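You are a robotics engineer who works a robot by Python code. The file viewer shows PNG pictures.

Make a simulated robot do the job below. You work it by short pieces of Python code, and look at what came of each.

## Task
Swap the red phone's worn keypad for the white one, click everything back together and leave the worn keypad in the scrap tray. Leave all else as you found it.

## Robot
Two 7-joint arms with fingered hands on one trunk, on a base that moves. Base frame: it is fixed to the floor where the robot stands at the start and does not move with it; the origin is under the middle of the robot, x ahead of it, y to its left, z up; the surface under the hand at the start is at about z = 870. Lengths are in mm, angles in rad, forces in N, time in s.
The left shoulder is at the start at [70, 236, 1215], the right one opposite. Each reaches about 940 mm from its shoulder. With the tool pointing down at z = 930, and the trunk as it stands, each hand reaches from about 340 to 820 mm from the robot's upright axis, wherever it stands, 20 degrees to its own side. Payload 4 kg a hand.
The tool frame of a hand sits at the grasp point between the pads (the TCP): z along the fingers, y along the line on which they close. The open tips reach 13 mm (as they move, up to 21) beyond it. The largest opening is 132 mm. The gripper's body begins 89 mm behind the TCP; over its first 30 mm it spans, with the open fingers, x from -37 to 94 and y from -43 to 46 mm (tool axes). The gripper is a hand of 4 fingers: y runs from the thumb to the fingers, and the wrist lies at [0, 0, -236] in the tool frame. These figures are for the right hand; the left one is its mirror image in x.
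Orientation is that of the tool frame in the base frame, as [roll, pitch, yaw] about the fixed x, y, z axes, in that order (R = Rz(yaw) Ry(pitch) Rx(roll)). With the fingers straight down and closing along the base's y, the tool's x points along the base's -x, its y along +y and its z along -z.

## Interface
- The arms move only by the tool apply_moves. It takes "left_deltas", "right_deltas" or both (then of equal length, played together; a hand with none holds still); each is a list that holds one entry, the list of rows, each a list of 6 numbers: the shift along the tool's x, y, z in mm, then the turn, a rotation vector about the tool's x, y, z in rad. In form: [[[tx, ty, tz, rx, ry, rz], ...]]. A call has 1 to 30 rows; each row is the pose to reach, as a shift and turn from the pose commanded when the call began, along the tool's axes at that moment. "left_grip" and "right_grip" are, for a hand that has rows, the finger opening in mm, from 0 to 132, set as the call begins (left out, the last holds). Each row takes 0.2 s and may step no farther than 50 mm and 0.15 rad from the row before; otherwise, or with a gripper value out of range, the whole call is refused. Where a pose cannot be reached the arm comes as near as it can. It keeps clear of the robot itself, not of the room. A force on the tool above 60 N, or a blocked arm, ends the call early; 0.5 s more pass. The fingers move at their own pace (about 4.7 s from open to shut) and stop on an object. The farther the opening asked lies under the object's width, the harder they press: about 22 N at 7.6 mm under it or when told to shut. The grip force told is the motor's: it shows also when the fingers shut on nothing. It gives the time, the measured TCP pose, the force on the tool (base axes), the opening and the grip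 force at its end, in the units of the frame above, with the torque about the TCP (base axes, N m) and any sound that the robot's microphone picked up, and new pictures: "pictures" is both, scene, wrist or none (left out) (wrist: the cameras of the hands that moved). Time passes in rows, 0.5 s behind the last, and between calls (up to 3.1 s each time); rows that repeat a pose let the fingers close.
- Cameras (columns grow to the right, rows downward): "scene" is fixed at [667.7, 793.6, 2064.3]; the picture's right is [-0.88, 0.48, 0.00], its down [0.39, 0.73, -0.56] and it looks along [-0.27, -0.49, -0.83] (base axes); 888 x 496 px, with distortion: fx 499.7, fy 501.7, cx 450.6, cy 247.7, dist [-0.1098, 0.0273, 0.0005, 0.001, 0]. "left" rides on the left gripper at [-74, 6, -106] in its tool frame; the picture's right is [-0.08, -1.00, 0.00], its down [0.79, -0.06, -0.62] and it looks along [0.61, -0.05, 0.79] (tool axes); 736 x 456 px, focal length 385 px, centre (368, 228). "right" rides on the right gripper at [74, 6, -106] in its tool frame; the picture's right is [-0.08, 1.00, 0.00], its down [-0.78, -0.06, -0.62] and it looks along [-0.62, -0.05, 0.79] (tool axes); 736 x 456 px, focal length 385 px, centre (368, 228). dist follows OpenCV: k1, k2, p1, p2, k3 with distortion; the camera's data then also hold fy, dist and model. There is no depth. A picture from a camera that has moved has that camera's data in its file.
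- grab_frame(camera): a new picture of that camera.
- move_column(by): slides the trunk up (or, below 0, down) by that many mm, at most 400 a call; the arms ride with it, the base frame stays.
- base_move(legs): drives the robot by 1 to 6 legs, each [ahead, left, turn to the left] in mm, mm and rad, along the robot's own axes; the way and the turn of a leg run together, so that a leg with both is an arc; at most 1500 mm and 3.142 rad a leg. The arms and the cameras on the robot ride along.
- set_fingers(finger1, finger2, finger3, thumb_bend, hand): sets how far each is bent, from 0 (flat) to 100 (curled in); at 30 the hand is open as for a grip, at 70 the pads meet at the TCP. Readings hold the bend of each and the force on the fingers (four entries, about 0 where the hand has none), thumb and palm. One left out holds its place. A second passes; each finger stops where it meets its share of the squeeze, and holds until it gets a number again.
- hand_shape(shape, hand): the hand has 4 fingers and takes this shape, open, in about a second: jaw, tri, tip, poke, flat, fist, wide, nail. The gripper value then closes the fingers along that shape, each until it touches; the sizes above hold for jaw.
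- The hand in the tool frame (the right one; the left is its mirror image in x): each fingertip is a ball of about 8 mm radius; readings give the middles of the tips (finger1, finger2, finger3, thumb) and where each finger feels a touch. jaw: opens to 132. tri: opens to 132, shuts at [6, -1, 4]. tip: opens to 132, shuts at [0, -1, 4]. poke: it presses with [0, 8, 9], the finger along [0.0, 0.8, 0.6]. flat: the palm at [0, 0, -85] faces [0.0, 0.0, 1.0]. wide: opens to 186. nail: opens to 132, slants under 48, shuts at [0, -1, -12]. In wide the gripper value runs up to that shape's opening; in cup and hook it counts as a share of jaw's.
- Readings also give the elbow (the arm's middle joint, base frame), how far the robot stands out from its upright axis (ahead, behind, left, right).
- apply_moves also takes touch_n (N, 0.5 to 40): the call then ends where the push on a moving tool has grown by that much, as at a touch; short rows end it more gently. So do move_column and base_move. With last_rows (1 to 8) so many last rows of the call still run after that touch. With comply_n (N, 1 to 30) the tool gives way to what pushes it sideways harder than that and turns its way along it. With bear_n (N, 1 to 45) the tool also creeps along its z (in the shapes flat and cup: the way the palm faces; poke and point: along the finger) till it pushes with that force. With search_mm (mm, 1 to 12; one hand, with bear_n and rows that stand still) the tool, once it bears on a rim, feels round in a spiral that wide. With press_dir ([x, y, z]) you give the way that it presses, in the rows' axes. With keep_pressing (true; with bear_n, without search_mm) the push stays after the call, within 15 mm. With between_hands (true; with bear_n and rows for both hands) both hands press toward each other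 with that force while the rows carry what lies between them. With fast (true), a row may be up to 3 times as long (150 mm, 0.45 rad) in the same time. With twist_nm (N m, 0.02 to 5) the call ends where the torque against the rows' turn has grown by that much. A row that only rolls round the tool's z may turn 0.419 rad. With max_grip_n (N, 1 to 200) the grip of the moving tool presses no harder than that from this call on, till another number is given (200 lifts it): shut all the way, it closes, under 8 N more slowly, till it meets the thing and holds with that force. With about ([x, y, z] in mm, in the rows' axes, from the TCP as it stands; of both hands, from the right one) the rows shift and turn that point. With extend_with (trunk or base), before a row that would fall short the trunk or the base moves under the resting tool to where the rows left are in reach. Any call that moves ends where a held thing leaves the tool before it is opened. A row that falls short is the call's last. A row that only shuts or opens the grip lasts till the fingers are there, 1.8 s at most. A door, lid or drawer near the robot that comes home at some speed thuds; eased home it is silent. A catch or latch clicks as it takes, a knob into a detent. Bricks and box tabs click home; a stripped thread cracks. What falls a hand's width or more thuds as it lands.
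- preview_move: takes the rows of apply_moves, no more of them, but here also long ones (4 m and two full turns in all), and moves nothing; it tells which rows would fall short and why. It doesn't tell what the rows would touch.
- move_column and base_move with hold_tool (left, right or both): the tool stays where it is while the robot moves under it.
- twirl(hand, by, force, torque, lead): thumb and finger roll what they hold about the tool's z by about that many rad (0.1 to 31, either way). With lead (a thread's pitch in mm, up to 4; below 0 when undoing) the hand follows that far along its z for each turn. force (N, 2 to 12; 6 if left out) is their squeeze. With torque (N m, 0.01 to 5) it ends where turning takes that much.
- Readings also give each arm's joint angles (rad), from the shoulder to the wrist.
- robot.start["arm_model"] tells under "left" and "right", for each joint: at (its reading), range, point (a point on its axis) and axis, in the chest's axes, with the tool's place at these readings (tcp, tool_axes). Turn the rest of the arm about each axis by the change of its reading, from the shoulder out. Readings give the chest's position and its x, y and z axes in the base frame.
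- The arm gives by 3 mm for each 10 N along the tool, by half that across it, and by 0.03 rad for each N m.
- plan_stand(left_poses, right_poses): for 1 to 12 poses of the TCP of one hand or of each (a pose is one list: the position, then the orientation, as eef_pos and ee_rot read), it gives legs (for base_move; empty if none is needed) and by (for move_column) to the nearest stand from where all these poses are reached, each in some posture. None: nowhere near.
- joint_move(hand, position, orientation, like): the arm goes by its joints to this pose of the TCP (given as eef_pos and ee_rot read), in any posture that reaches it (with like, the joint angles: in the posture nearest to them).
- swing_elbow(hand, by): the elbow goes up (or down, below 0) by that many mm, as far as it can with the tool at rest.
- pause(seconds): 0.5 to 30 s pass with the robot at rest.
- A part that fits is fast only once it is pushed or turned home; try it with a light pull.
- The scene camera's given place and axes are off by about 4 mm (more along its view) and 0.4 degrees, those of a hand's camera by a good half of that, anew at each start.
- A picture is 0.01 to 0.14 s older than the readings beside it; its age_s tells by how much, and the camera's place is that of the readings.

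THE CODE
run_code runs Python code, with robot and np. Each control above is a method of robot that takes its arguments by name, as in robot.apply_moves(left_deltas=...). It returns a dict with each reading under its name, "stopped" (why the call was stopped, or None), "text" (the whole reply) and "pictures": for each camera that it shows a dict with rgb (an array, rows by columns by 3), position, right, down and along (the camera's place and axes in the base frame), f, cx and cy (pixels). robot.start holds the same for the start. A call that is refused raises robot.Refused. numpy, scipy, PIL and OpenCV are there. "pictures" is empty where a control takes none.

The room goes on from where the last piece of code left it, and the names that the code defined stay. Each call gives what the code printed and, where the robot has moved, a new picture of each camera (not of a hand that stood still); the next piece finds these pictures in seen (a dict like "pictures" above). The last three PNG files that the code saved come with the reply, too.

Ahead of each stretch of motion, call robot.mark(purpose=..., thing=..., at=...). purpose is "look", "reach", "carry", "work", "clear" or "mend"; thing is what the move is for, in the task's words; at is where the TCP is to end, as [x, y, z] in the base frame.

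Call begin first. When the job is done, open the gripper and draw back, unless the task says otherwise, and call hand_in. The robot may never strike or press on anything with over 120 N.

Request:
begin()

```text
The code runs in /workdir/runs/start0.
clock: 0.0
left_eef_pos: [521.9, 206.2, 1043.0]
left_ee_rot: [3.141, -0.002, -3.141]
left_wrist_force: [0.2, -0.2, 0.3]
left_torque: [-0.02, 0.0, -0.03]
left_grip_width: 132.1
left_grasp_force: 0.1
left_shape: jaw
left_bend: [30.0, 30.0, 30.0, 30.0]
left_finger forces: [0.1, 0.1, 0.1, 0.0, 0.0, 0.0]
left_fingertips: [[-23.1, 74.4, 5.5], [0.3, 74.2, 4.8], [23.4, 73.5, 5.1], [0.3, -75.8, 4.1]]
left_joint angles: [2.149, 0.642, -1.941, 1.805, -1.461, 0.438, -2.039]
left_elbow: [324.1, 420.7, 1367.9]
right_eef_pos: [487.2, -275.4, 1092.0]
right_ee_rot: [3.14, -0.002, 3.141]
right_wrist_force: [0.7, -0.3, 0.2]
right_torque: [0.03, 0.01, -0.02]
right_grip_width: 131.7
right_grasp_force: 0.1
right_shape: jaw
right_bend: [30.0, 30.0, 30.0, 30.0]
right_finger forces: [0.0, 0.0, 0.0, 0.0, 0.0, 0.1]
right_fingertips: [[23.5, 74.8, 4.8], [0.2, 73.7, 4.9], [-22.8, 74.2, 5.0], [-0.1, -75.0, 4.4]]
right_joint angles: [-0.475, 2.522, 0.618, 1.948, -1.117, 0.702, 1.07]
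right_elbow: [227.7, -420.0, 1463.6]
trunk travel left (down, up): [-694.0, 246.0]
robot x, y, heading: [-1.8, -0.1, -0.0]
stands out: [621.0, 288.0, 497.0, 505.0]
chest position: [3.6, -0.6, 1215.2]
chest axes: [[1.0, 0.0, -0.0034], [0.0, 1.0, 0.0001], [0.0034, -0.0001, 1.0]]
at 0 s; pictures: scene, right, left
```

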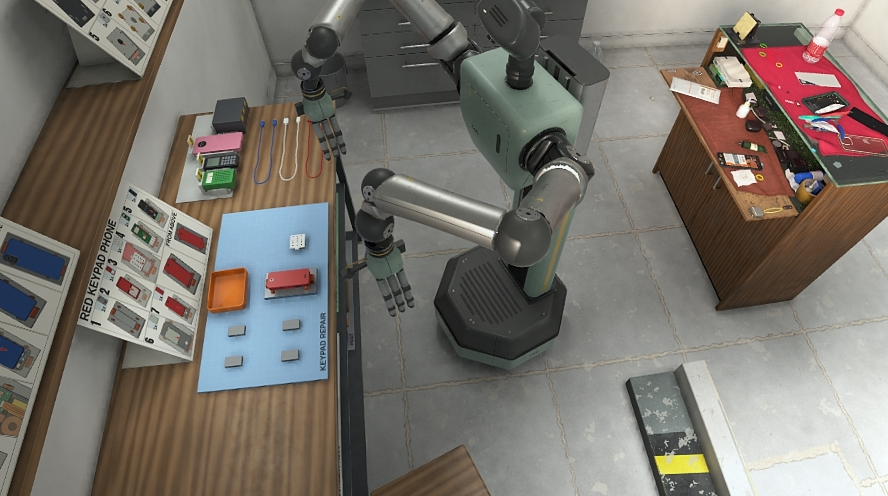

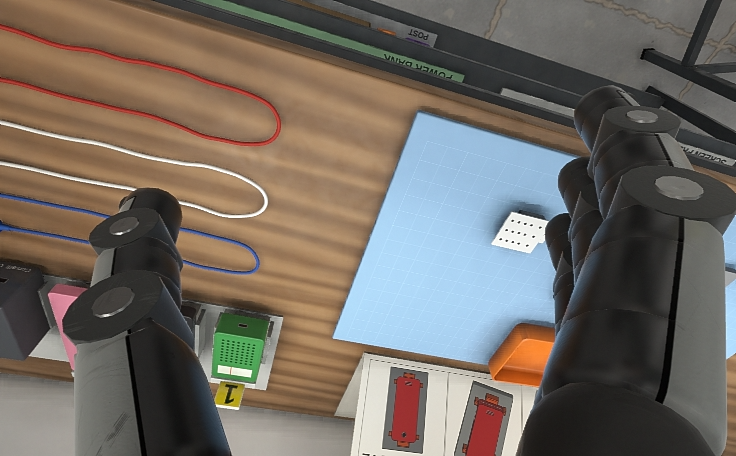

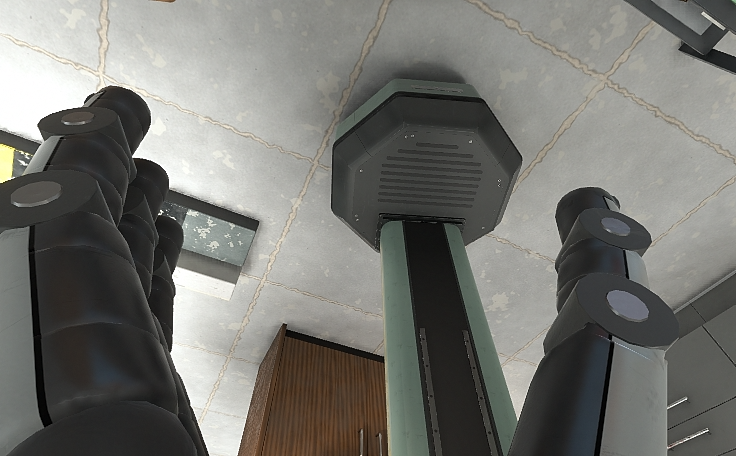

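```python
from PIL import Image
import cv2
print(robot.start.keys())
P=robot.start['pictures']
for k,v in P.items():
    print(k,{a:(b if a!='rgb' else b.shape) for a,b in v.items()})
def crop(img,box,s,name):
    im=Image.fromarray(img).crop(box)
    im=im.resize((int(im.width*s),int(im.height*s)),Image.LANCZOS); im.save(name)
crop(P['scene']['rgb'],(60,170,230,380),5,'a.png')
crop(P['scene']['rgb'],(190,190,350,400),5,'b.png')
print(robot.start['arm_model'])
```

```text
dict_keys(['stopped', 'text', 'clock', 'left_eef_pos', 'left_ee_rot', 'left_wrist_force', 'left_torque', 'left_grip_width', 'left_grasp_force', 'left_shape', 'left_bend', 'left_finger forces', 'left_fingertips', 'left_joint angles', 'left_elbow', 'right_eef_pos', 'right_ee_rot', 'right_wrist_force', 'right_torque', 'right_grip_width', 'right_grasp_force', 'right_shape', 'right_bend', 'right_finger forces', 'right_fingertips', 'right_joint angles', 'right_elbow', 'trunk travel left (down, up)', 'robot x, y, heading', 'stands out', 'chest position', 'chest axes', 'pictures', 'arm_model'])
scene {'position': array([ 667.7,  793.6, 2064.3]), 'right': array([-0.8795,  0.4759,  0.    ]), 'down': array([ 0.3943,  0.7287, -0.5599]), 'along': array([-0.2665, -0.4924, -0.8286]), 'f': 499.7, 'cx': 450.6, 'cy': 247.7, 'fy': 501.7, 'dist': array([-0.1098,  0.0273,  0.0005,  0.001 ,  0.    ]), 'model': 'radial', 'age_s': 0.131, 'rgb': (496, 888, 3)}
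right {'position': array([ 413.9, -269.8, 1199.4]), 'right': array([ 0.0781,  0.997 , -0.0017]), 'down': array([ 0.7865, -0.0606,  0.6146]), 'along': array([ 0.6127, -0.0493, -0.7888]), 'f': 384.8, 'cx': 368.0, 'cy': 228.0, 'age_s': 0.11, 'rgb': (456, 736, 3)}
left {'position': array([ 593.7,  210.6, 1148. ]), 'right': array([ 0.0776, -0.997 , -0.0021]), 'down': array([-0.7845, -0.0623,  0.617 ]), 'along': array([-0.6152, -0.0462, -0.787 ]), 'f': 384.8, 'cx': 368.0, 'cy': 228.0, 'age_s': 0.127, 'rgb': (456, 736, 3)}
{'left': {'at': [2.1485, 0.64158, -1.94011, 1.80484, -1.45997, 0.43808, -2.03872], 'range': [[-1.15192, 2.96706], [-0.40143, 2.56563], [-2.56563, 2.56563], [0.03491, 2.51327], [-1.46608, 1.46608], [-2.00713, 2.00713], [-3.00197, 3.00197]], 'point': [[65.9, 162.4, 0.5], [65.9, 235.7, 0.5], [135.6, 298.0, 46.3], [319.3, 420.1, 153.4], [482.2, 190.4, 139.5], [512.3, 205.5, 68.7], [512.7, 205.5, 13.7]], 'axis': [[0.0, -1.0, 0.0001], [-0.549, 0.0001, 0.8359], [-0.6697, -0.5985, -0.4397], [0.3314, 0.2891, -0.8981], [-0.8056, -0.4089, -0.4288], [-0.4515, 0.8923, -0.0025], [-0.0058, -0.0001, 1.0]], 'slides': [False, False, False, False, False, False, False], 'tcp': [513.7, 205.5, -167.7], 'tool_axes': [[-1.0, -0.0005, -0.0058], [-0.0005, 1.0, 0.0001], [0.0058, 0.0001, -1.0]]}, 'right': {'at': [-0.47403, 2.52183, 0.61837, 1.94709, -1.11666, 0.70145, 1.07024], 'range': [[-1.15192, 2.96706], [-0.40143, 2.56563], [-2.56563, 2.56563], [0.03491, 2.51327], [-1.46608, 1.46608], [-2.00713, 2.00713], [-3.00197, 3.00197]], 'point': [[65.9, -162.1, 0.5], [65.9, -235.3, 0.5], [104.3, -295.9, 76.1], [221.7, -422.3, 250.4], [433.6, -251.0, 178.0], [478.4, -275.4, 118.3], [478.7, -275.4, 63.3]], 'axis': [[0.0, -1.0, 0.0001], [-0.8913, 0.0001, 0.4535], [0.3691, -0.5808, 0.7256], [-0.3021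, 0.6634, 0.6846], [0.6663, -0.3667, 0.6493], [0.4801, 0.8772, 0.0028], [0.0059, -0.0001, -1.0]], 'slides': [False, False, False, False, False, False, False], 'tcp': [479.8, -275.4, -118.0], 'tool_axes': [[-1.0, 0.0004, -0.0059], [0.0004, 1.0, -0.0001], [0.0059, -0.0001, -1.0]]}}
at 0 s; pictures: a.png, b.png
```

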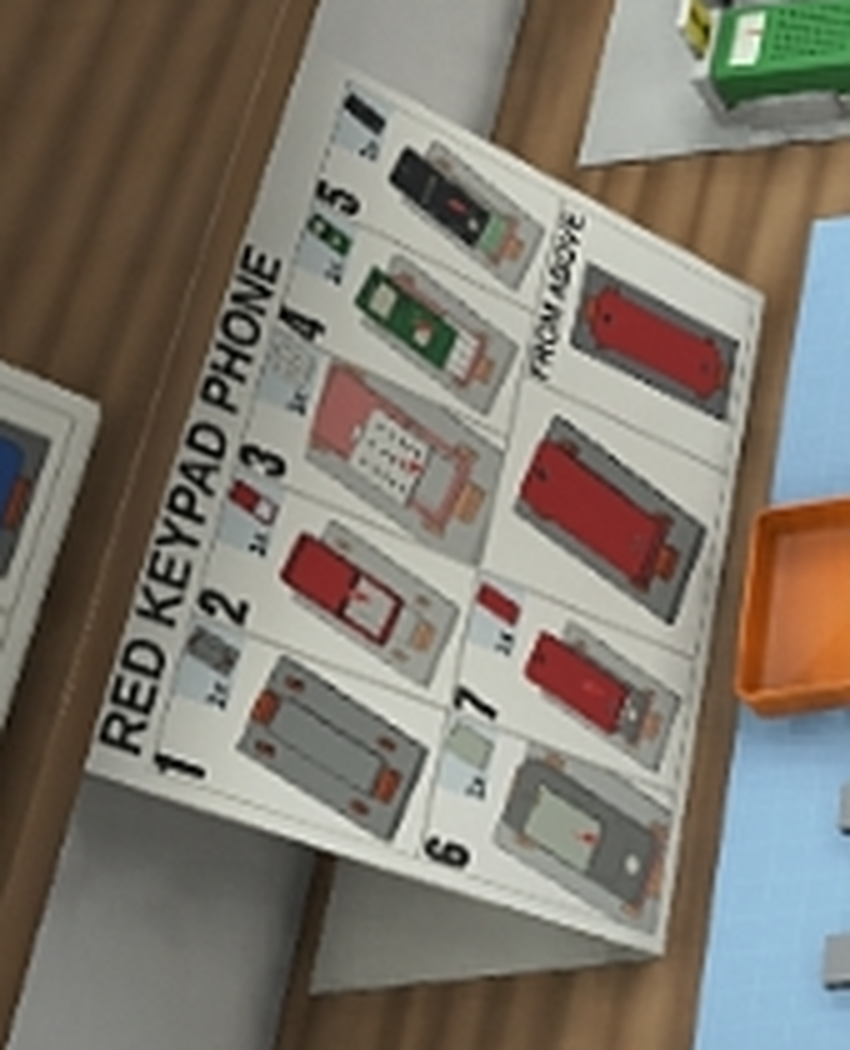

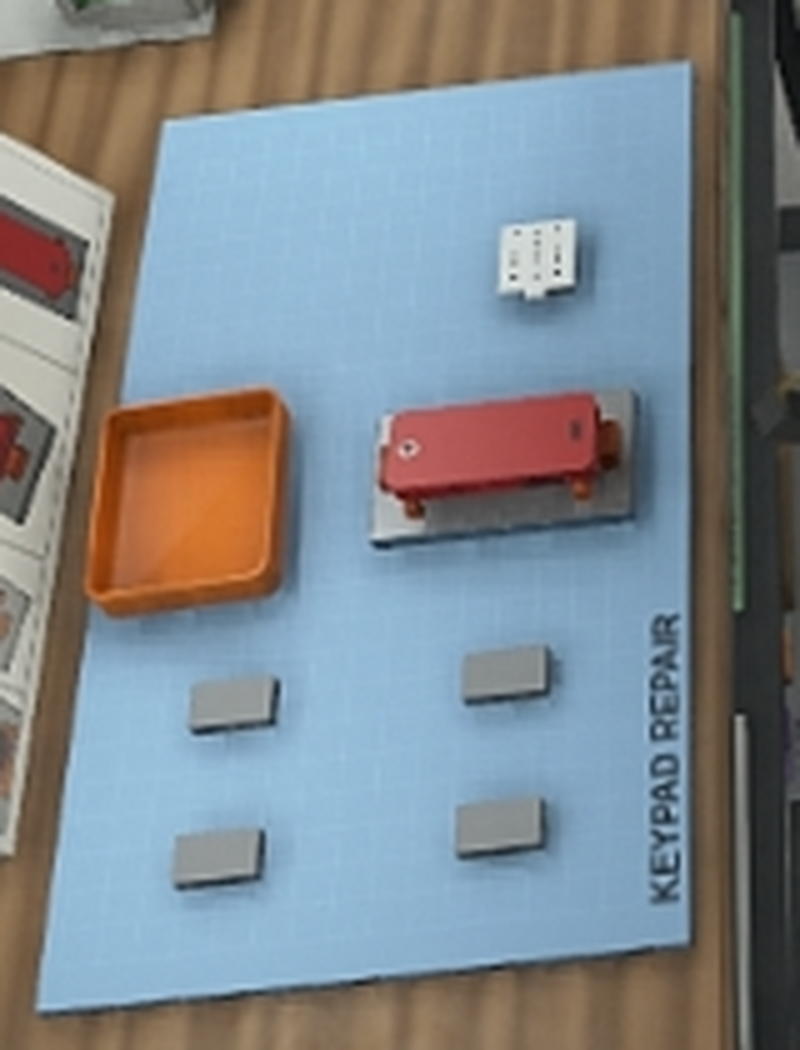

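```python
from scipy.spatial.transform import Rotation as Rot
def camK(c):
    K=np.array([[c['f'],0,c['cx']],[0,c.get('fy',c['f']),c['cy']],[0,0,1.]])
    d=np.array(c.get('dist',np.zeros(5)),float)
    R=np.array([c['right'],c['down'],c['along']],float)
    return K,d,R,np.array(c['position'],float)
def ray(c,u,v):
    K,d,R,p=camK(c)
    x=cv2.undistortPoints(np.array([[[u,v]]],float),K,d)[0,0]
    r=R.T@np.array([x[0],x[1],1.]); return p,r/np.linalg.norm(r)
def onz(c,u,v,z):
    p,r=ray(c,u,v); return p+r*(z-p[2])/r[2]
def proj(c,X):
    K,d,R,p=camK(c)
    X=np.asarray(X,float).reshape(-1,3)
    Xc=(X-p)@R.T
    x=Xc[:,0]/Xc[:,2]; y=Xc[:,1]/Xc[:,2]
    r2=x*x+y*y; k=1+d[0]*r2+d[1]*r2*r2+d[4]*r2**3
    xd=x*k+2*d[2]*x*y+d[3]*(r2+2*x*x); yd=y*k+d[2]*(r2+2*y*y)+2*d[3]*x*y
    return np.stack([K[0,0]*xd+K[0,2],K[1,1]*yd+K[1,2]],1)
def tri(obs):
    A=np.zeros((3,3));b=np.zeros(3)
    for c,u,v in obs:
        p,r=ray(c,u,v);M=np.eye(3)-np.outer(r,r);A+=M;b+=M@p
    X=np.linalg.solve(A,b)
    return X,[np.round(proj(c,X)[0]-[u,v],1) for c,u,v in obs]
def ortho(c,z,xr,yr,s,name,grid=10):
    # picture: up = +x, left = +y
    xs=np.arange(xr[1],xr[0],-1/s); ys=np.arange(yr[1],yr[0],-1/s)
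    XX,YY=np.meshgrid(xs,ys,indexing='ij')
    uv=proj(c,np.stack([XX.ravel(),YY.ravel(),np.full(XX.size,z)],1)).reshape(XX.shape+(2,)).astype(np.float32)
    im=cv2.remap(c['rgb'],uv[...,0],uv[...,1],cv2.INTER_CUBIC)
    raw=im.copy()
    if grid:
        for x in range(int(np.ceil(xr[0]/grid)*grid),int(xr[1]),grid):
            r=int(round((xr[1]-x)*s)); cv2.line(im,(0,r),(12,r),(255,255,0),1); cv2.putText(im,str(x),(14,r+4),0,0.4,(255,255,0),1)
            for y in range(int(np.ceil(yr[0]/grid)*grid),int(yr[1]),grid):
                cv2.circle(im,(int(round((yr[1]-y)*s)),r),1,(255,255,0),-1)
        for y in range(int(np.ceil(yr[0]/grid)*grid),int(yr[1]),grid):
            q=int(round((yr[1]-y)*s)); cv2.line(im,(q,0),(q,12),(255,255,0),1); cv2.putText(im,str(y),(q-12,24),0,0.4,(255,255,0),1)
    if name: Image.fromarray(im).save(name)
    return raw
S0=P['scene'];R0=P['right']
np.set_printoptions(precision=2,suppress=True)
print('mat corner',tri([(S0,190+692/5-.5,190+62/5-.5),(R0,419,111)]))
print('mat corner2',tri([(S0,190+163/5-.5,190+122/5-.5),(R0,333,337)]))
print('keypad corner',tri([(S0,190+576/5-.5,190+218/5-.5),(R0,511,212)]))
print('keypad corner',tri([(S0,190+501/5-.5,190+224/5-.5),(R0,492,244)]))
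ortho(S0,872,(430,850),(-220,330),2,'a.png',grid=50)
crop(R0['rgb'],(340,190,600,456),4,'b.png')
```

```text
mat corner (array([ 538.5 , -236.83,  882.3 ]), [array([-0.,  0.]), array([ 0.1, -0.1])])
mat corner2 (array([ 844.8 , -352.26,  880.95]), [array([0.3, 0.3]), array([-0.6,  0.8])])
keypad corner (array([ 641.11, -148.74,  894.9 ]), [array([-0.1, -0. ]), array([ 0.2, -0.3])])
keypad corner (array([ 680.74, -163.38,  896.7 ]), [array([0.4, 0.1]), array([-0.5,  0.8])])
at 0 s; pictures: a.png, b.png
```

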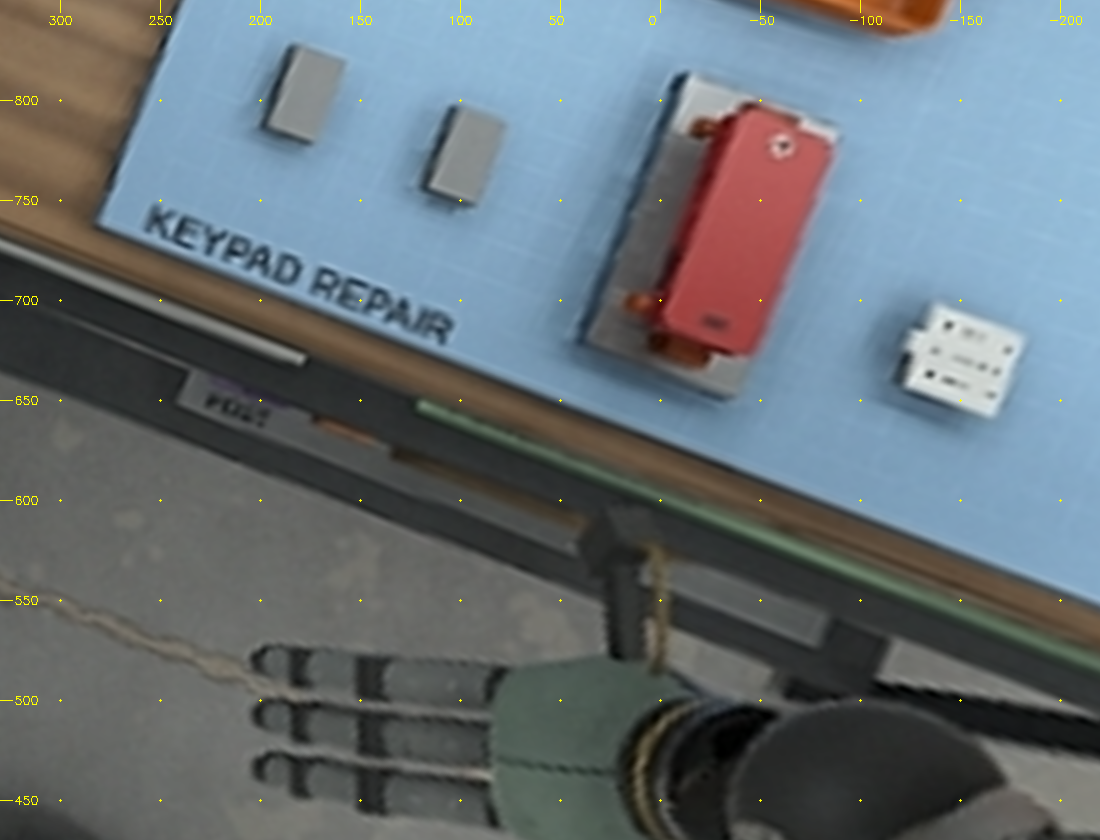

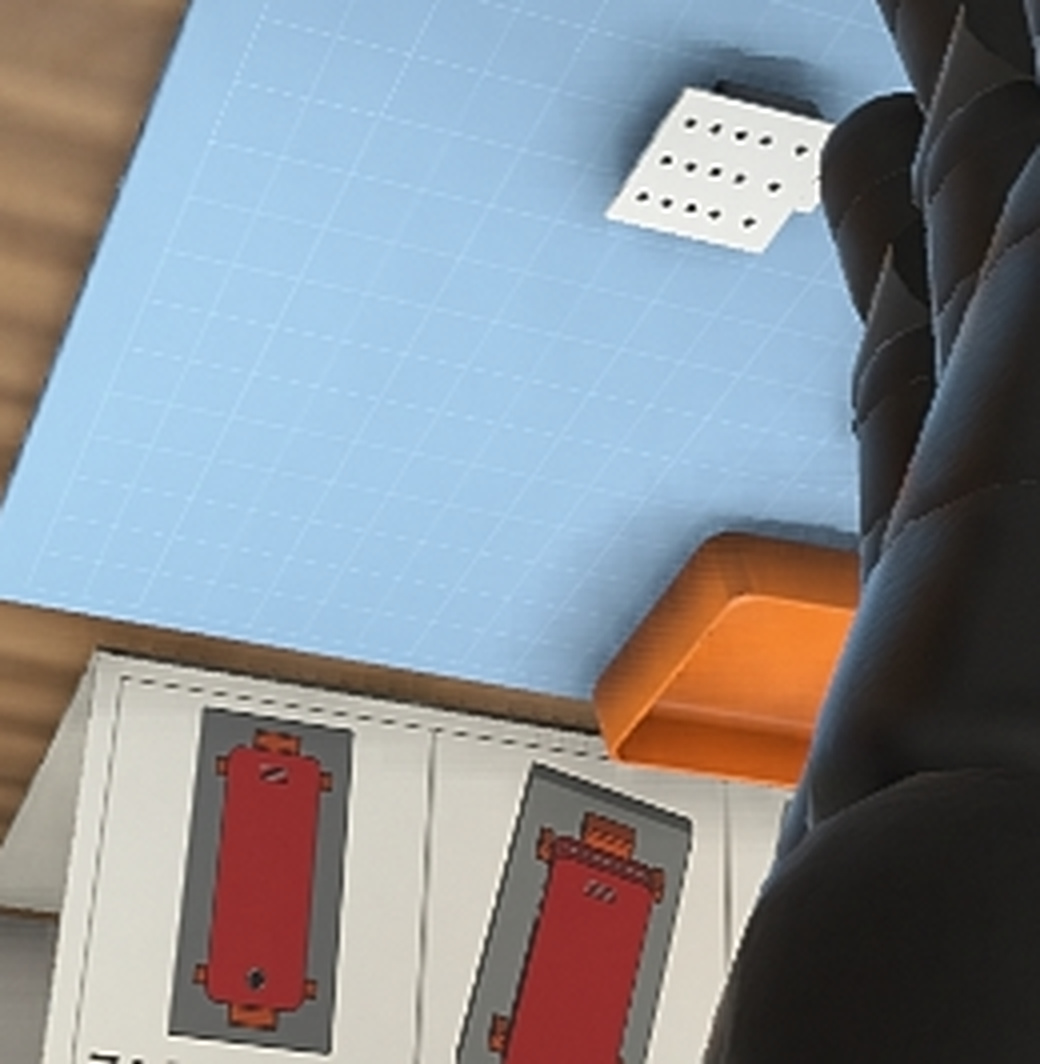

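```python
def sp(x,y,z): return onz(S0,190+x/5-.5,190+y/5-.5,z)
for z in (873,880):
  print(z)
  c=[sp(692,62,z),sp(163,122,z),sp(37,1011,z),sp(690,943,z)]
  print(c); print(np.degrees(np.arctan2(*(c[1]-c[0])[1::-1])),np.degrees(np.arctan2(*(c[3]-c[0])[1::-1])),np.linalg.norm(c[1]-c[0]),np.linalg.norm(c[3]-c[0]))
for n,(x,y,z) in dict(phone=(492,440,915),kp=(538,256,895),r1=(506,672,892),r2=(501,825,892),r3=(234,702,892),r4=(219,856,892),tray=(188,495,905)).items(): print(n,sp(x,y,z))
ortho(S0,880,(450,1150),(-420,350),1.4,'a.png',grid=50)
crop(S0['rgb'],(290,0,620,496),2.4,'b.png')
crop(R0['rgb'],(300,0,736,200),3,'c.png')
```

```text
873
[array([ 537.36, -244.83,  873.  ]), array([ 846.6 , -361.61,  873.  ]), array([1044.93,  163.58,  873.  ]), array([737.69, 281.9 , 873.  ])]
-20.687350658689756 69.17684629037052 330.55307741022415 563.5436916249167
880
[array([ 538.13, -238.73,  880.  ]), array([ 845.55, -354.82,  880.  ]), array([1042.72,  167.28,  880.  ]), array([737.28, 284.91, 880.  ])]
-20.687350658689795 69.17684629037052 328.6107693922006 560.2323461692174
phone [730.76 -13.59 915.  ]
kp [ 669.38 -133.35  895.  ]
r1 [770.   108.39 892.  ]
r2 [799.74 188.04 892.  ]
r3 [904.26  57.37 892.  ]
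r4 [934.3  137.01 892.  ]
tray [891.92 -67.24 905.  ]
at 0 s; pictures: a.png, b.png, c.png
```

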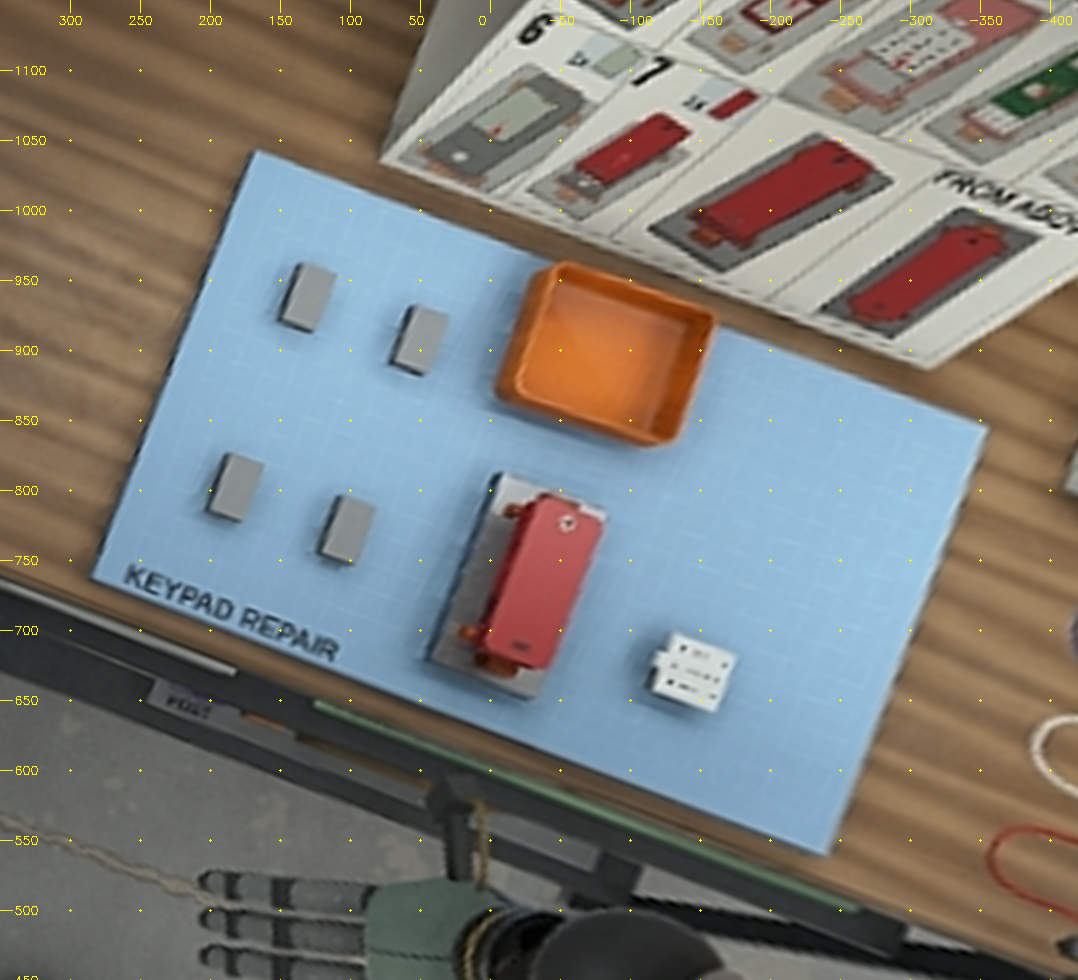

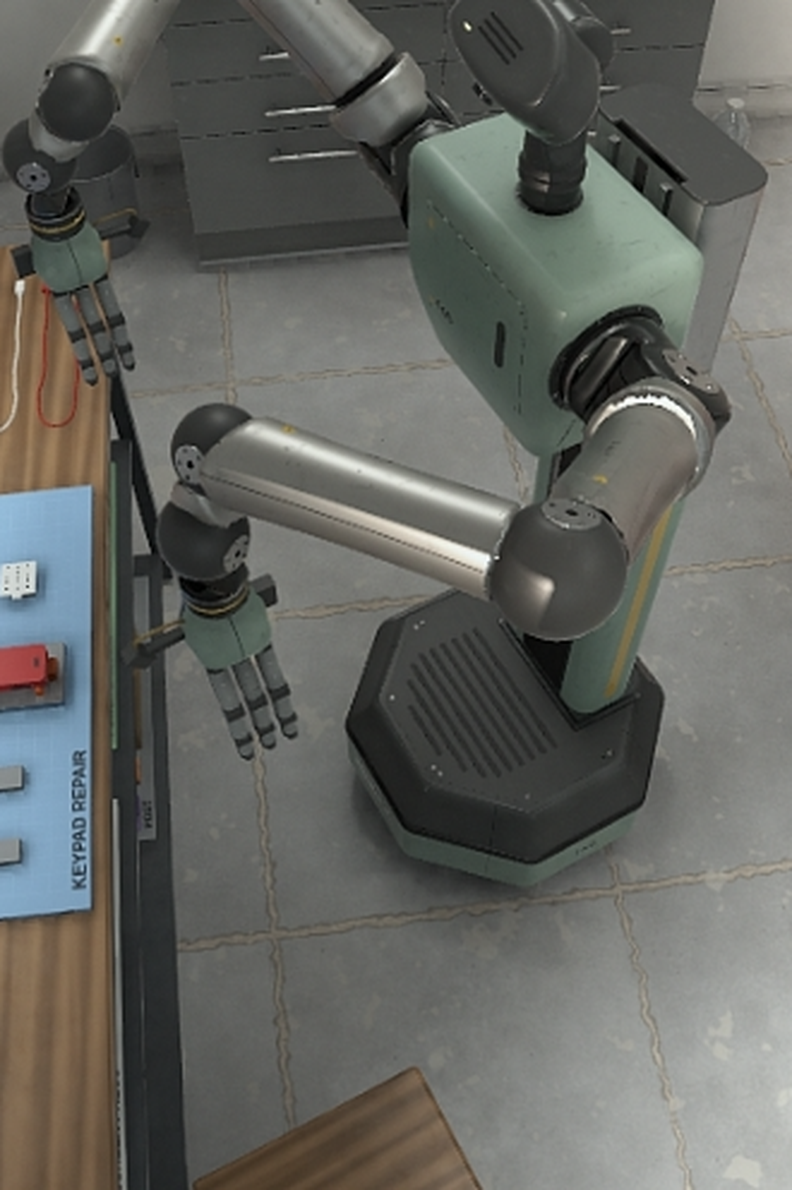

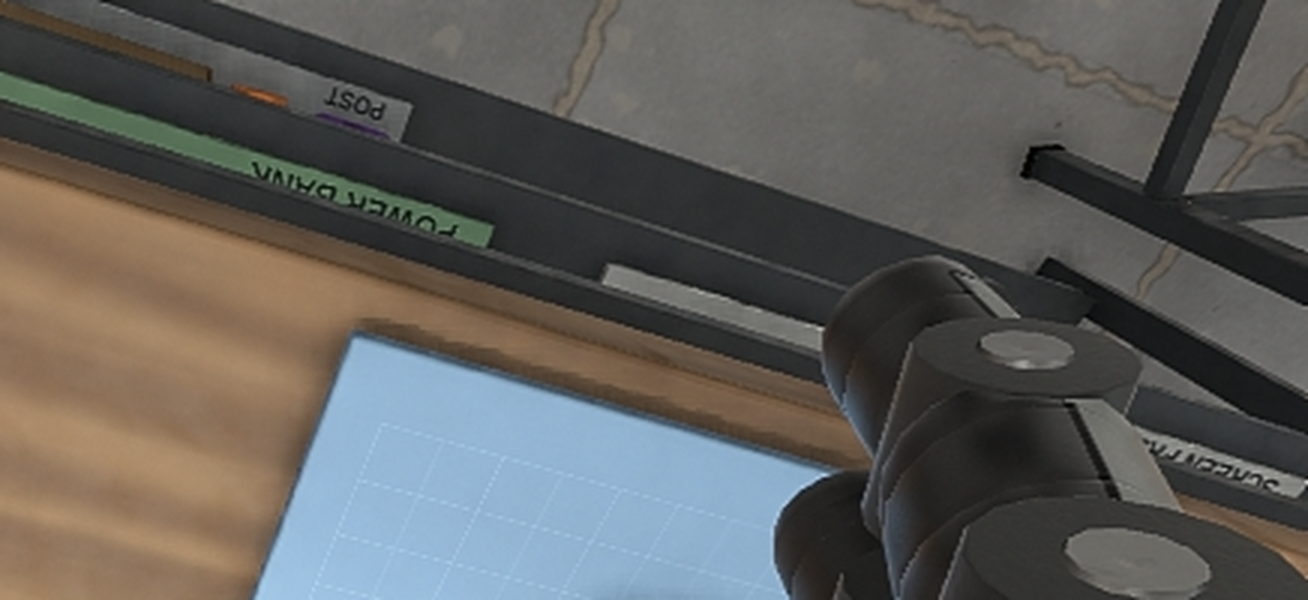

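```python
L0=P['left']
TH=np.radians(-20.75)
U=np.array([np.cos(TH),np.sin(TH),0]);V=np.array([-np.sin(TH),np.cos(TH),0]);Z=np.array([0,0,1.])
BM=np.stack([U,V,Z],1)
def toB(X): return np.asarray(X)@BM
def toW(b): return np.asarray(b,float)@BM.T
print('wood corner',tri([(S0,463,446),(L0,172,2)]))
for z in (0,450,600,750,870): print(z,toB(onz(S0,463,446,z)),toB(onz(S0,372,490,z)),toB(onz(S0,490,495,z)),toB(onz(L0,172,2,z)))
print('leg foot',toB(onz(R0,645,53,0)),toB(onz(R0,648,88,0)))
print('bench base',toB(onz(R0,335,0,0)),toB(onz(R0,560,72,0)),toB(onz(L0,683,47,0)),toB(onz(L0,735,72,0)))
print('bench edge',toB(onz(S0,335,200,877)),toB(onz(S0,340,480,877)))
for p in [(395,78),(467,83),(330,145),(522,160)]: print('base',onz(L0,*p,100),onz(L0,*p,200))
crop(L0['rgb'],(0,0,736,200),2,'a.png')
crop(S0['rgb'],(300,330,560,496),4,'b.png')
```

```text
wood corner (array([473.72, 508.5 , 461.26]), [array([-1. ,  0.7]), array([0.6, 2.9])])
0 [235.11 544.59   0.  ] [605.79 663.95   0.  ] [159.82 740.06   0.  ] [122.76 804.35  -0.  ]
450 [258.68 639.22 450.  ] [548.55 732.56 450.  ] [199.8  792.08 450.  ] [263.02 648.71 450.  ]
600 [266.54 670.76 600.  ] [529.47 755.43 600.  ] [213.12 809.42 600.  ] [309.77 596.82 600.  ]
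750 [274.39 702.31 750.  ] [510.39 778.3  750.  ] [226.45 826.76 750.  ] [356.53 544.94 750.  ]
870 [280.68 727.54 870.  ] [495.13 796.59 870.  ] [237.11 840.63 870.  ] [393.93 503.44 870.  ]
leg foot [532.52 747.83   0.  ] [614.15 827.64   0.  ]
bench base [ 655.29 -150.27    0.  ] [648.61 540.89   0.  ] [ 612.86 -490.45    0.  ] [ 630.42 -684.05    0.  ]
bench edge [566.44 -39.65 877.  ] [564.33 768.32 877.  ]
base [283.74 116.91 100.  ] [313.31 125.85 200.  ]
base [285.87 -76.28 100.  ] [315.24 -48.91 200.  ]
base [ 76.87 285.44 100.  ] [126.18 278.3  200.  ]
base [  73.12 -296.76  100.  ] [ 122.79 -248.35  200.  ]
at 0 s; pictures: a.png, b.png
```

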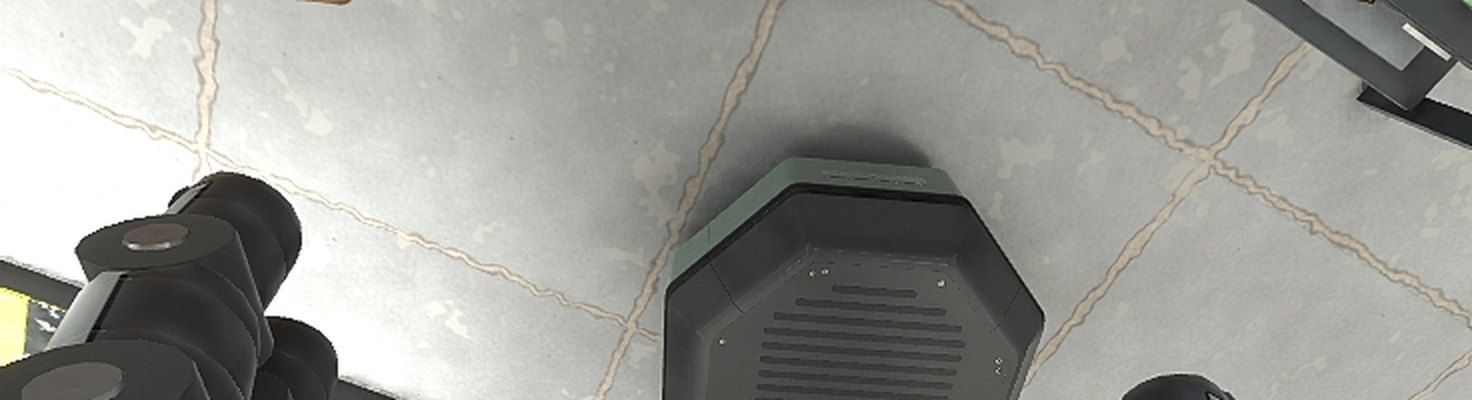

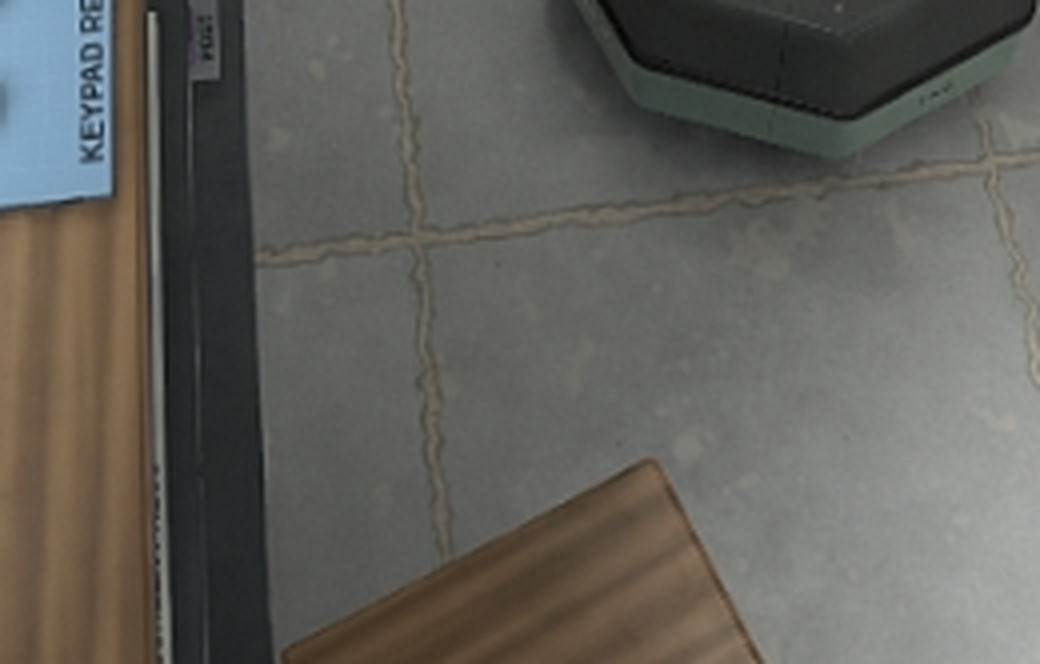

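```python
from scipy.optimize import least_squares
AM=robot.start['arm_model']
def fk(h,q):
    m=AM[h];R=np.eye(3);t=np.zeros(3);pts=[]
    for i in range(7):
        a=np.array(m['axis'][i]);a=a/np.linalg.norm(a);p=np.array(m['point'][i])
        pts.append(R@p+t)
        Ri=Rot.from_rotvec(a*(q[i]-m['at'][i])).as_matrix()
        t=t+R@(p-Ri@p);R=R@Ri
    return R@np.array(m['tcp'])+t,R@np.array(m['tool_axes']).T,np.array(pts)
def ik(h,p,R,q0=None):
    m=AM[h];lo,hi=np.array(m['range']).T
    q0=np.clip(np.array(m['at'] if q0 is None else q0),lo+.03,hi-.03)
    def f(q):
        a,b,_=fk(h,q); return np.r_[a-p,300*Rot.from_matrix(b@R.T).as_rotvec(),0.5*(q-q0)]
    s=least_squares(f,q0,bounds=(lo+.02,hi-.02)); return s.x,np.linalg.norm(s.fun[:6])
def Rdown(yaw): return Rot.from_euler('xyz',[np.pi,0,np.pi+yaw]).as_matrix()
ru,rv=190,260
for h,n,u,v,z,yw in [('left','phone',688,246,910,0),('left','r1',681,374,895,0),('left','r2',681,459,895,0),('left','r3',825,374,895,0),('left','r4',825,459,895,0),('left','tray',858,253,900,0),('left','kp',673,112,895,1.57),('right','kp',673,112,895,1.57),('right','obs',680,50,940,1.57),('right','ph',660,246,900,0)]:
    q,e=ik(h,np.array([u-ru,v-rv,z-1215.]),Rdown(yw)); print(h,n,q,round(e,2),fk(h,q)[2][3:5].round(0).tolist())
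```

```text
left phone [ 1.83  0.12 -1.9   1.61 -1.27  0.25 -1.66] 0.0 [[405.0, 246.0, 81.0], [479.0, -16.0, 7.0]]
left r1 [ 1.85  0.45 -1.97  1.85 -1.24  0.17 -1.77] 0.0 [[381.0, 362.0, 78.0], [478.0, 111.0, -6.0]]
left r2 [ 1.89  0.66 -2.04  1.91 -1.24  0.15 -1.93] 0.0 [[346.0, 428.0, 79.0], [480.0, 195.0, -6.0]]
left r3 [ 1.81  0.19 -2.11  1.16 -1.2   0.41 -2.16] 0.0 [[406.0, 275.0, 68.0], [609.0, 96.0, -12.0]]
left r4 [ 1.83  0.37 -2.14  1.23 -1.2   0.39 -2.27] 0.0 [[392.0, 336.0, 72.0], [612.0, 180.0, -11.0]]
left tray [ 1.79 -0.27 -2.48  0.71 -0.99  0.85 -2.  ] 0.01 [[393.0, 124.0, 51.0], [614.0, -32.0, -27.0]]
left kp [ 1.68 -0.25 -1.76  1.18 -1.41  0.18 -0.14] 0.0 [[393.0, 119.0, 31.0], [469.0, -150.0, -6.0]]
right kp [-1.13  2.55  0.98  2.01 -1.07  0.18 -0.21] 23.99 [[346.0, -409.0, 114.0], [455.0, -175.0, 0.0]]
right obs [-0.95  2.55  0.82  1.97 -1.04  0.33 -0.3 ] 0.0 [[322.0, -411.0, 159.0], [466.0, -202.0, 36.0]]
right ph [-1.13  2.55  1.08  2.13 -0.96  0.15  1.52] 105.12 [[346.0, -407.0, 117.0], [420.0, -153.0, 20.0]]
at 0 s; pictures: none, as the robot has not moved
```

```python
def margin(h,q):
    lo,hi=np.array(AM[h]['range']).T; return np.minimum(q-lo,hi-q).min()
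for ru,rv,dz in [(190,260,-80),(190,280,-60),(180,260,-130),(200,230,-80)]:
  print(ru,rv,dz)
  for h,n,u,v,z,yw in [('left','phone',688,246,910,0),('left','phoneup',688,246,1000,0),('left','r2',681,459,895,0),('left','r4',825,459,895,0),('left','tray',858,253,900,0),('left','kp',673,112,895,1.57),('right','kp',673,112,885,1.57),('right','obs',680,50,940,1.57),('right','ph',660,246,890,0)]:
    q,e=ik(h,np.array([u-ru,v-rv,z-1215.-dz]),Rdown(yw)); print('  ',h,n,q,round(e,2),round(margin(h,q),2))
q,e=ik('right',np.array([470,-14,890-1215.]),Rdown(0),q0=[1.83,0.12,-1.9,1.61,-1.27,0.25,1.5]);print(q,e)
```

```text
190 260 -80
   left phone [ 1.97  0.13 -1.83  1.61 -1.34  0.39 -1.67] 0.0 0.12
   left phoneup [ 2.13  0.11 -1.79  1.54 -1.45  0.56 -1.74] 0.0 0.02
   left r2 [ 2.04  0.68 -1.97  1.93 -1.35  0.3  -1.92] 0.0 0.12
   left r4 [ 1.97  0.36 -2.13  1.23 -1.31  0.48 -2.31] 0.0 0.16
   left tray [ 1.95 -0.28 -2.51  0.75 -1.01  0.99 -2.  ] 0.01 0.05
   left kp [ 1.86 -0.25 -1.74  1.21 -1.45  0.36 -0.12] 0.0 0.02
   right kp [-1.13  2.55  1.19  1.97 -1.3   0.29 -0.23] 8.15 0.02
   right obs [-0.79  2.55  0.86  1.96 -1.13  0.5  -0.33] 0.0 0.02
   right ph [-1.13  2.55  1.27  2.1  -1.14  0.25  1.54] 90.45 0.02
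190 280 -60
   left phone [ 1.93  0.07 -1.84  1.57 -1.33  0.37 -1.65] 0.0 0.14
   left phoneup [ 2.09  0.06 -1.79  1.51 -1.42  0.53 -1.71] 0.0 0.05
   left r2 [ 1.99  0.63 -1.97  1.93 -1.32  0.27 -1.88] 0.0 0.15
   left r4 [ 1.93  0.33 -2.12  1.23 -1.28  0.46 -2.27] 0.0 0.18
   left tray [ 1.89 -0.34 -2.55  0.66 -1.    1.01 -1.99] 0.02 0.02
   left kp [ 1.82 -0.32 -1.75  1.11 -1.45  0.33 -0.15] 0.0 0.02
   right kp [-1.13  2.55  1.11  1.96 -1.25  0.27 -0.25] 0.01 0.02
   right obs [-0.75  2.55  0.73  1.98 -1.03  0.48 -0.34] 0.0 0.02
   right ph [-1.13  2.55  1.21  2.1  -1.11  0.23  1.52] 80.19 0.02
180 260 -130
   left phone [ 2.06  0.11 -1.82  1.54 -1.4   0.49 -1.73] 0.0 0.07
   left phoneup [ 2.26  0.06 -1.87  1.43 -1.45  0.72 -1.84] 0.0 0.02
   left r2 [ 2.12  0.65 -1.95  1.87 -1.42  0.4  -1.98] 0.0 0.04
   left r4 [ 2.04  0.3  -2.17  1.13 -1.37  0.6  -2.38] 0.0 0.1
   left tray [ 1.97 -0.32 -2.55  0.61 -1.14  1.1  -2.15] 6.75 0.02
   left kp [ 2.   -0.27 -1.78  1.14 -1.45  0.51 -0.17] 0.0 0.02
   right kp [-1.13  2.55  1.33  1.9  -1.45  0.35 -0.29] 7.52 0.02
   right obs [-0.76  2.55  0.95  1.87 -1.28  0.59 -0.42] 0.0 0.02
   right ph [-1.13  2.55  1.4   2.05 -1.25  0.32  1.52] 88.14 0.02
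200 230 -80
   left phone [ 1.98  0.22 -1.83  1.72 -1.34  0.37 -1.65] 0.0 0.12
   left phoneup [ 2.14  0.21 -1.78  1.65 -1.44  0.55 -1.72] 0.0 0.02
   left r2 [ 2.06  0.76 -2.    1.98 -1.36  0.29 -1.97] 0.0 0.1
   left r4 [ 1.98  0.44 -2.13  1.3  -1.32  0.46 -2.33] 0.0 0.15
   left tray [ 1.95 -0.15 -2.32  0.85 -1.19  0.8  -2.13] 0.01 0.25
   left kp [ 1.86 -0.14 -1.71  1.37 -1.45  0.32 -0.06] 0.0 0.02
   right kp [-1.13  2.55  1.22  2.03 -1.27  0.27 -0.15] 23.79 0.02
   right obs [-0.89  2.55  1.03  1.98 -1.24  0.46 -0.27] 0.0 0.02
   right ph [-1.13  2.55  1.29  2.14 -1.1   0.24  1.59] 108.95 0.02
[ 1.81  0.21 -1.91  1.77 -1.24  0.17  1.55] 0.0003991092325507128
at 0 s; pictures: none, as the robot has not moved
```

```python
ST=dict(robot.start)
def upd(r,show='left'):
    global LAST
    LAST=r
    for k,v in r.items():
        if k not in('pictures',): ST[k]=v
    known=('left_','right_','clock','trunk','robot x','stands out','chest')
    extra=[l for l in r['text'].split('\n') if not l.startswith(known)]
    for h in ([show] if isinstance(show,str) else show):
        p,R=pose(h)
        e=Rot.from_matrix(BM.T@R@Rdown(0).T).as_euler('xyz')
        print(h,'B',toB(p),'deg',np.degrees(e),'F',toB(ST[h+'_wrist_force']),'T',toB(ST[h+'_torque']),'w',ST[h+'_grip_width'],'g',ST[h+'_grasp_force'],'ff',ST[h+'_finger forces'])
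    print('  stopped:',r['stopped'],'|',extra)
    return r
def pose(h): return np.array(ST[h+'_eef_pos'],float),Rot.from_euler('xyz',ST[h+'_ee_rot']).as_matrix()
tgt=toW([200,230,0])[:2]-np.array([-1.8,-0.1]);th=TH
Vm=np.array([[np.sin(th)/th,-(1-np.cos(th))/th],[(1-np.cos(th))/th,np.sin(th)/th]])
al=np.linalg.solve(Vm,tgt);print(al)
robot.mark(purpose='reach',thing="red phone",at=toW([722,436,1043]).tolist())
r=upd(robot.base_move(legs=[[float(al[0]),float(al[1]),float(th)]]),['left','right'])
print(r['text'])
```

```text
[241.22 191.69]
left B [ 722.58  440.58 1043.1 ] deg [-0.09  0.11  0.32] F [ 0.12 -0.6  -0.1 ] T [-0.   -0.02 -0.02] w 132.1 g 0.1 ff [0.0, 0.1, 0.0, 0.1, 0.1, 0.1]
right B [ 689.83  -40.31 1093.3 ] deg [-0.03  0.11  0.26] F [ 0.25  0.74 -0.5 ] T [-0.01 -0.03 -0.03] w 131.7 g 0.1 ff [0.1, 0.0, 0.0, 0.0, 0.1, 0.1]
  stopped: None | []
clock: 2.7
left_eef_pos: [831.8, 156.0, 1043.1]
left_ee_rot: [-3.14, -0.002, 2.785]
left_wrist_force: [-0.1, -0.6, -0.1]
left_torque: [-0.01, -0.02, -0.02]
left_grip_width: 132.1
left_grasp_force: 0.1
left_shape: jaw
left_bend: [30.0, 30.0, 30.0, 30.0]
left_finger forces: [0.0, 0.1, 0.0, 0.1, 0.1, 0.1]
left_fingertips: [[-23.1, 74.4, 5.5], [0.3, 74.2, 4.8], [23.4, 73.5, 5.1], [0.3, -75.8, 4.1]]
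left_joint angles: [2.149, 0.642, -1.939, 1.806, -1.461, 0.438, -2.039]
left_elbow: [720.8, 428.0, 1367.0]
right_eef_pos: [630.8, -282.1, 1093.3]
right_ee_rot: [-3.141, -0.002, 2.784]
right_wrist_force: [0.5, 0.6, -0.5]
right_torque: [-0.02, -0.02, -0.03]
right_grip_width: 131.7
right_grasp_force: 0.1
right_shape: jaw
right_bend: [30.0, 30.0, 30.0, 30.0]
right_finger forces: [0.1, 0.0, 0.0, 0.0, 0.1, 0.1]
right_fingertips: [[23.5, 74.8, 4.8], [0.2, 73.7, 4.9], [-22.8, 74.2, 5.0], [-0.1, -75.0, 4.4]]
right_joint angles: [-0.475, 2.522, 0.618, 1.946, -1.117, 0.702, 1.07]
right_elbow: [333.8, -327.2, 1464.5]
trunk travel left (down, up): [-694.0, 246.0]
robot x, y, heading: [270.9, 146.9, -0.362]
stands out: [621.0, 288.0, 497.0, 505.0]
chest position: [276.4, 144.7, 1214.6]
chest axes: [[0.9366, -0.3503, -0.0034], [0.3503, 0.9367, 0.0001], [0.0032, -0.0013, 1.0]]
at 3 s; pictures: scene, right, left
```

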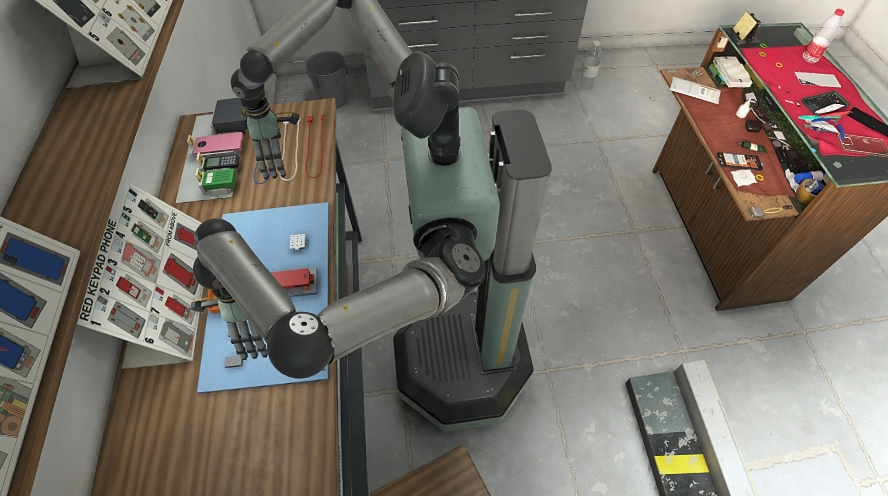

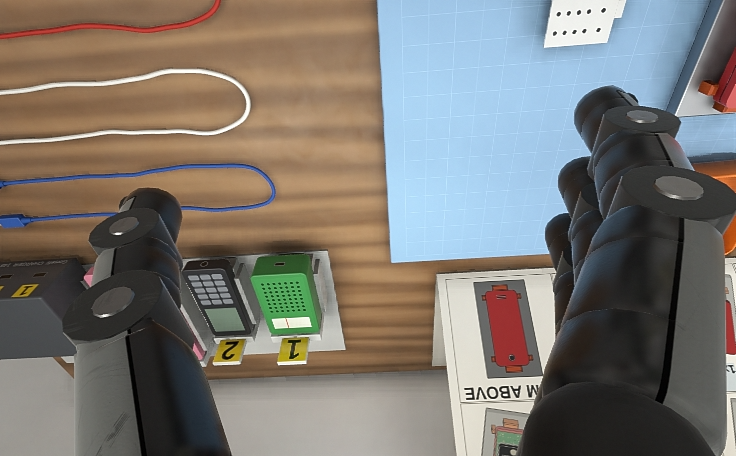

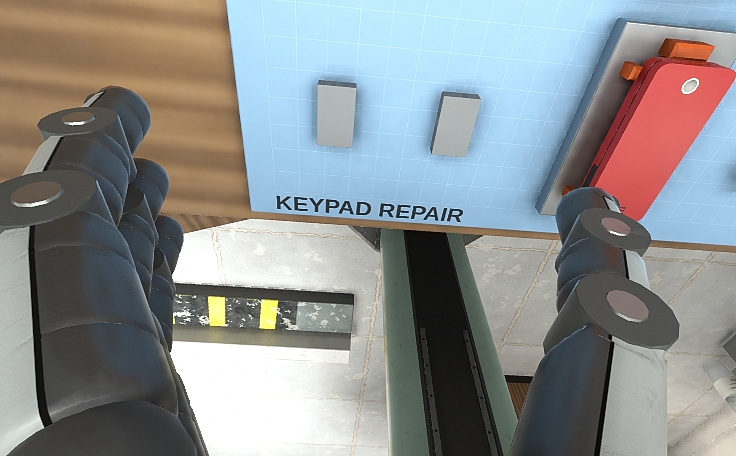

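```python
PIC={}
def keep(n):
    PIC[n]={k:dict(v) for k,v in seen.items()}; PIC[n]['st']=dict(ST)
keep('base')
L1=seen['left'];R1=seen['right']
crop(L1['rgb'],(526,0,736,230),5,'a.png')
crop(R1['rgb'],(526,0,736,130),5,'b.png')
# rectify the sheet from the scene picture
src=np.float32([[60+85/5,170+775/5],[60+345/5,170+65/5],[60+768/5,170+292/5],[60+660/5,170+955/5]])-.5
H=cv2.getPerspectiveTransform(src,np.float32([[0,0],[1400,0],[1400,1000],[0,1000]]))
Image.fromarray(cv2.warpPerspective(S0['rgb'],H,(1400,1000),flags=cv2.INTER_LANCZOS4)).save('c.png')
```

```text
at 3 s; pictures: a.png, b.png, c.png
```

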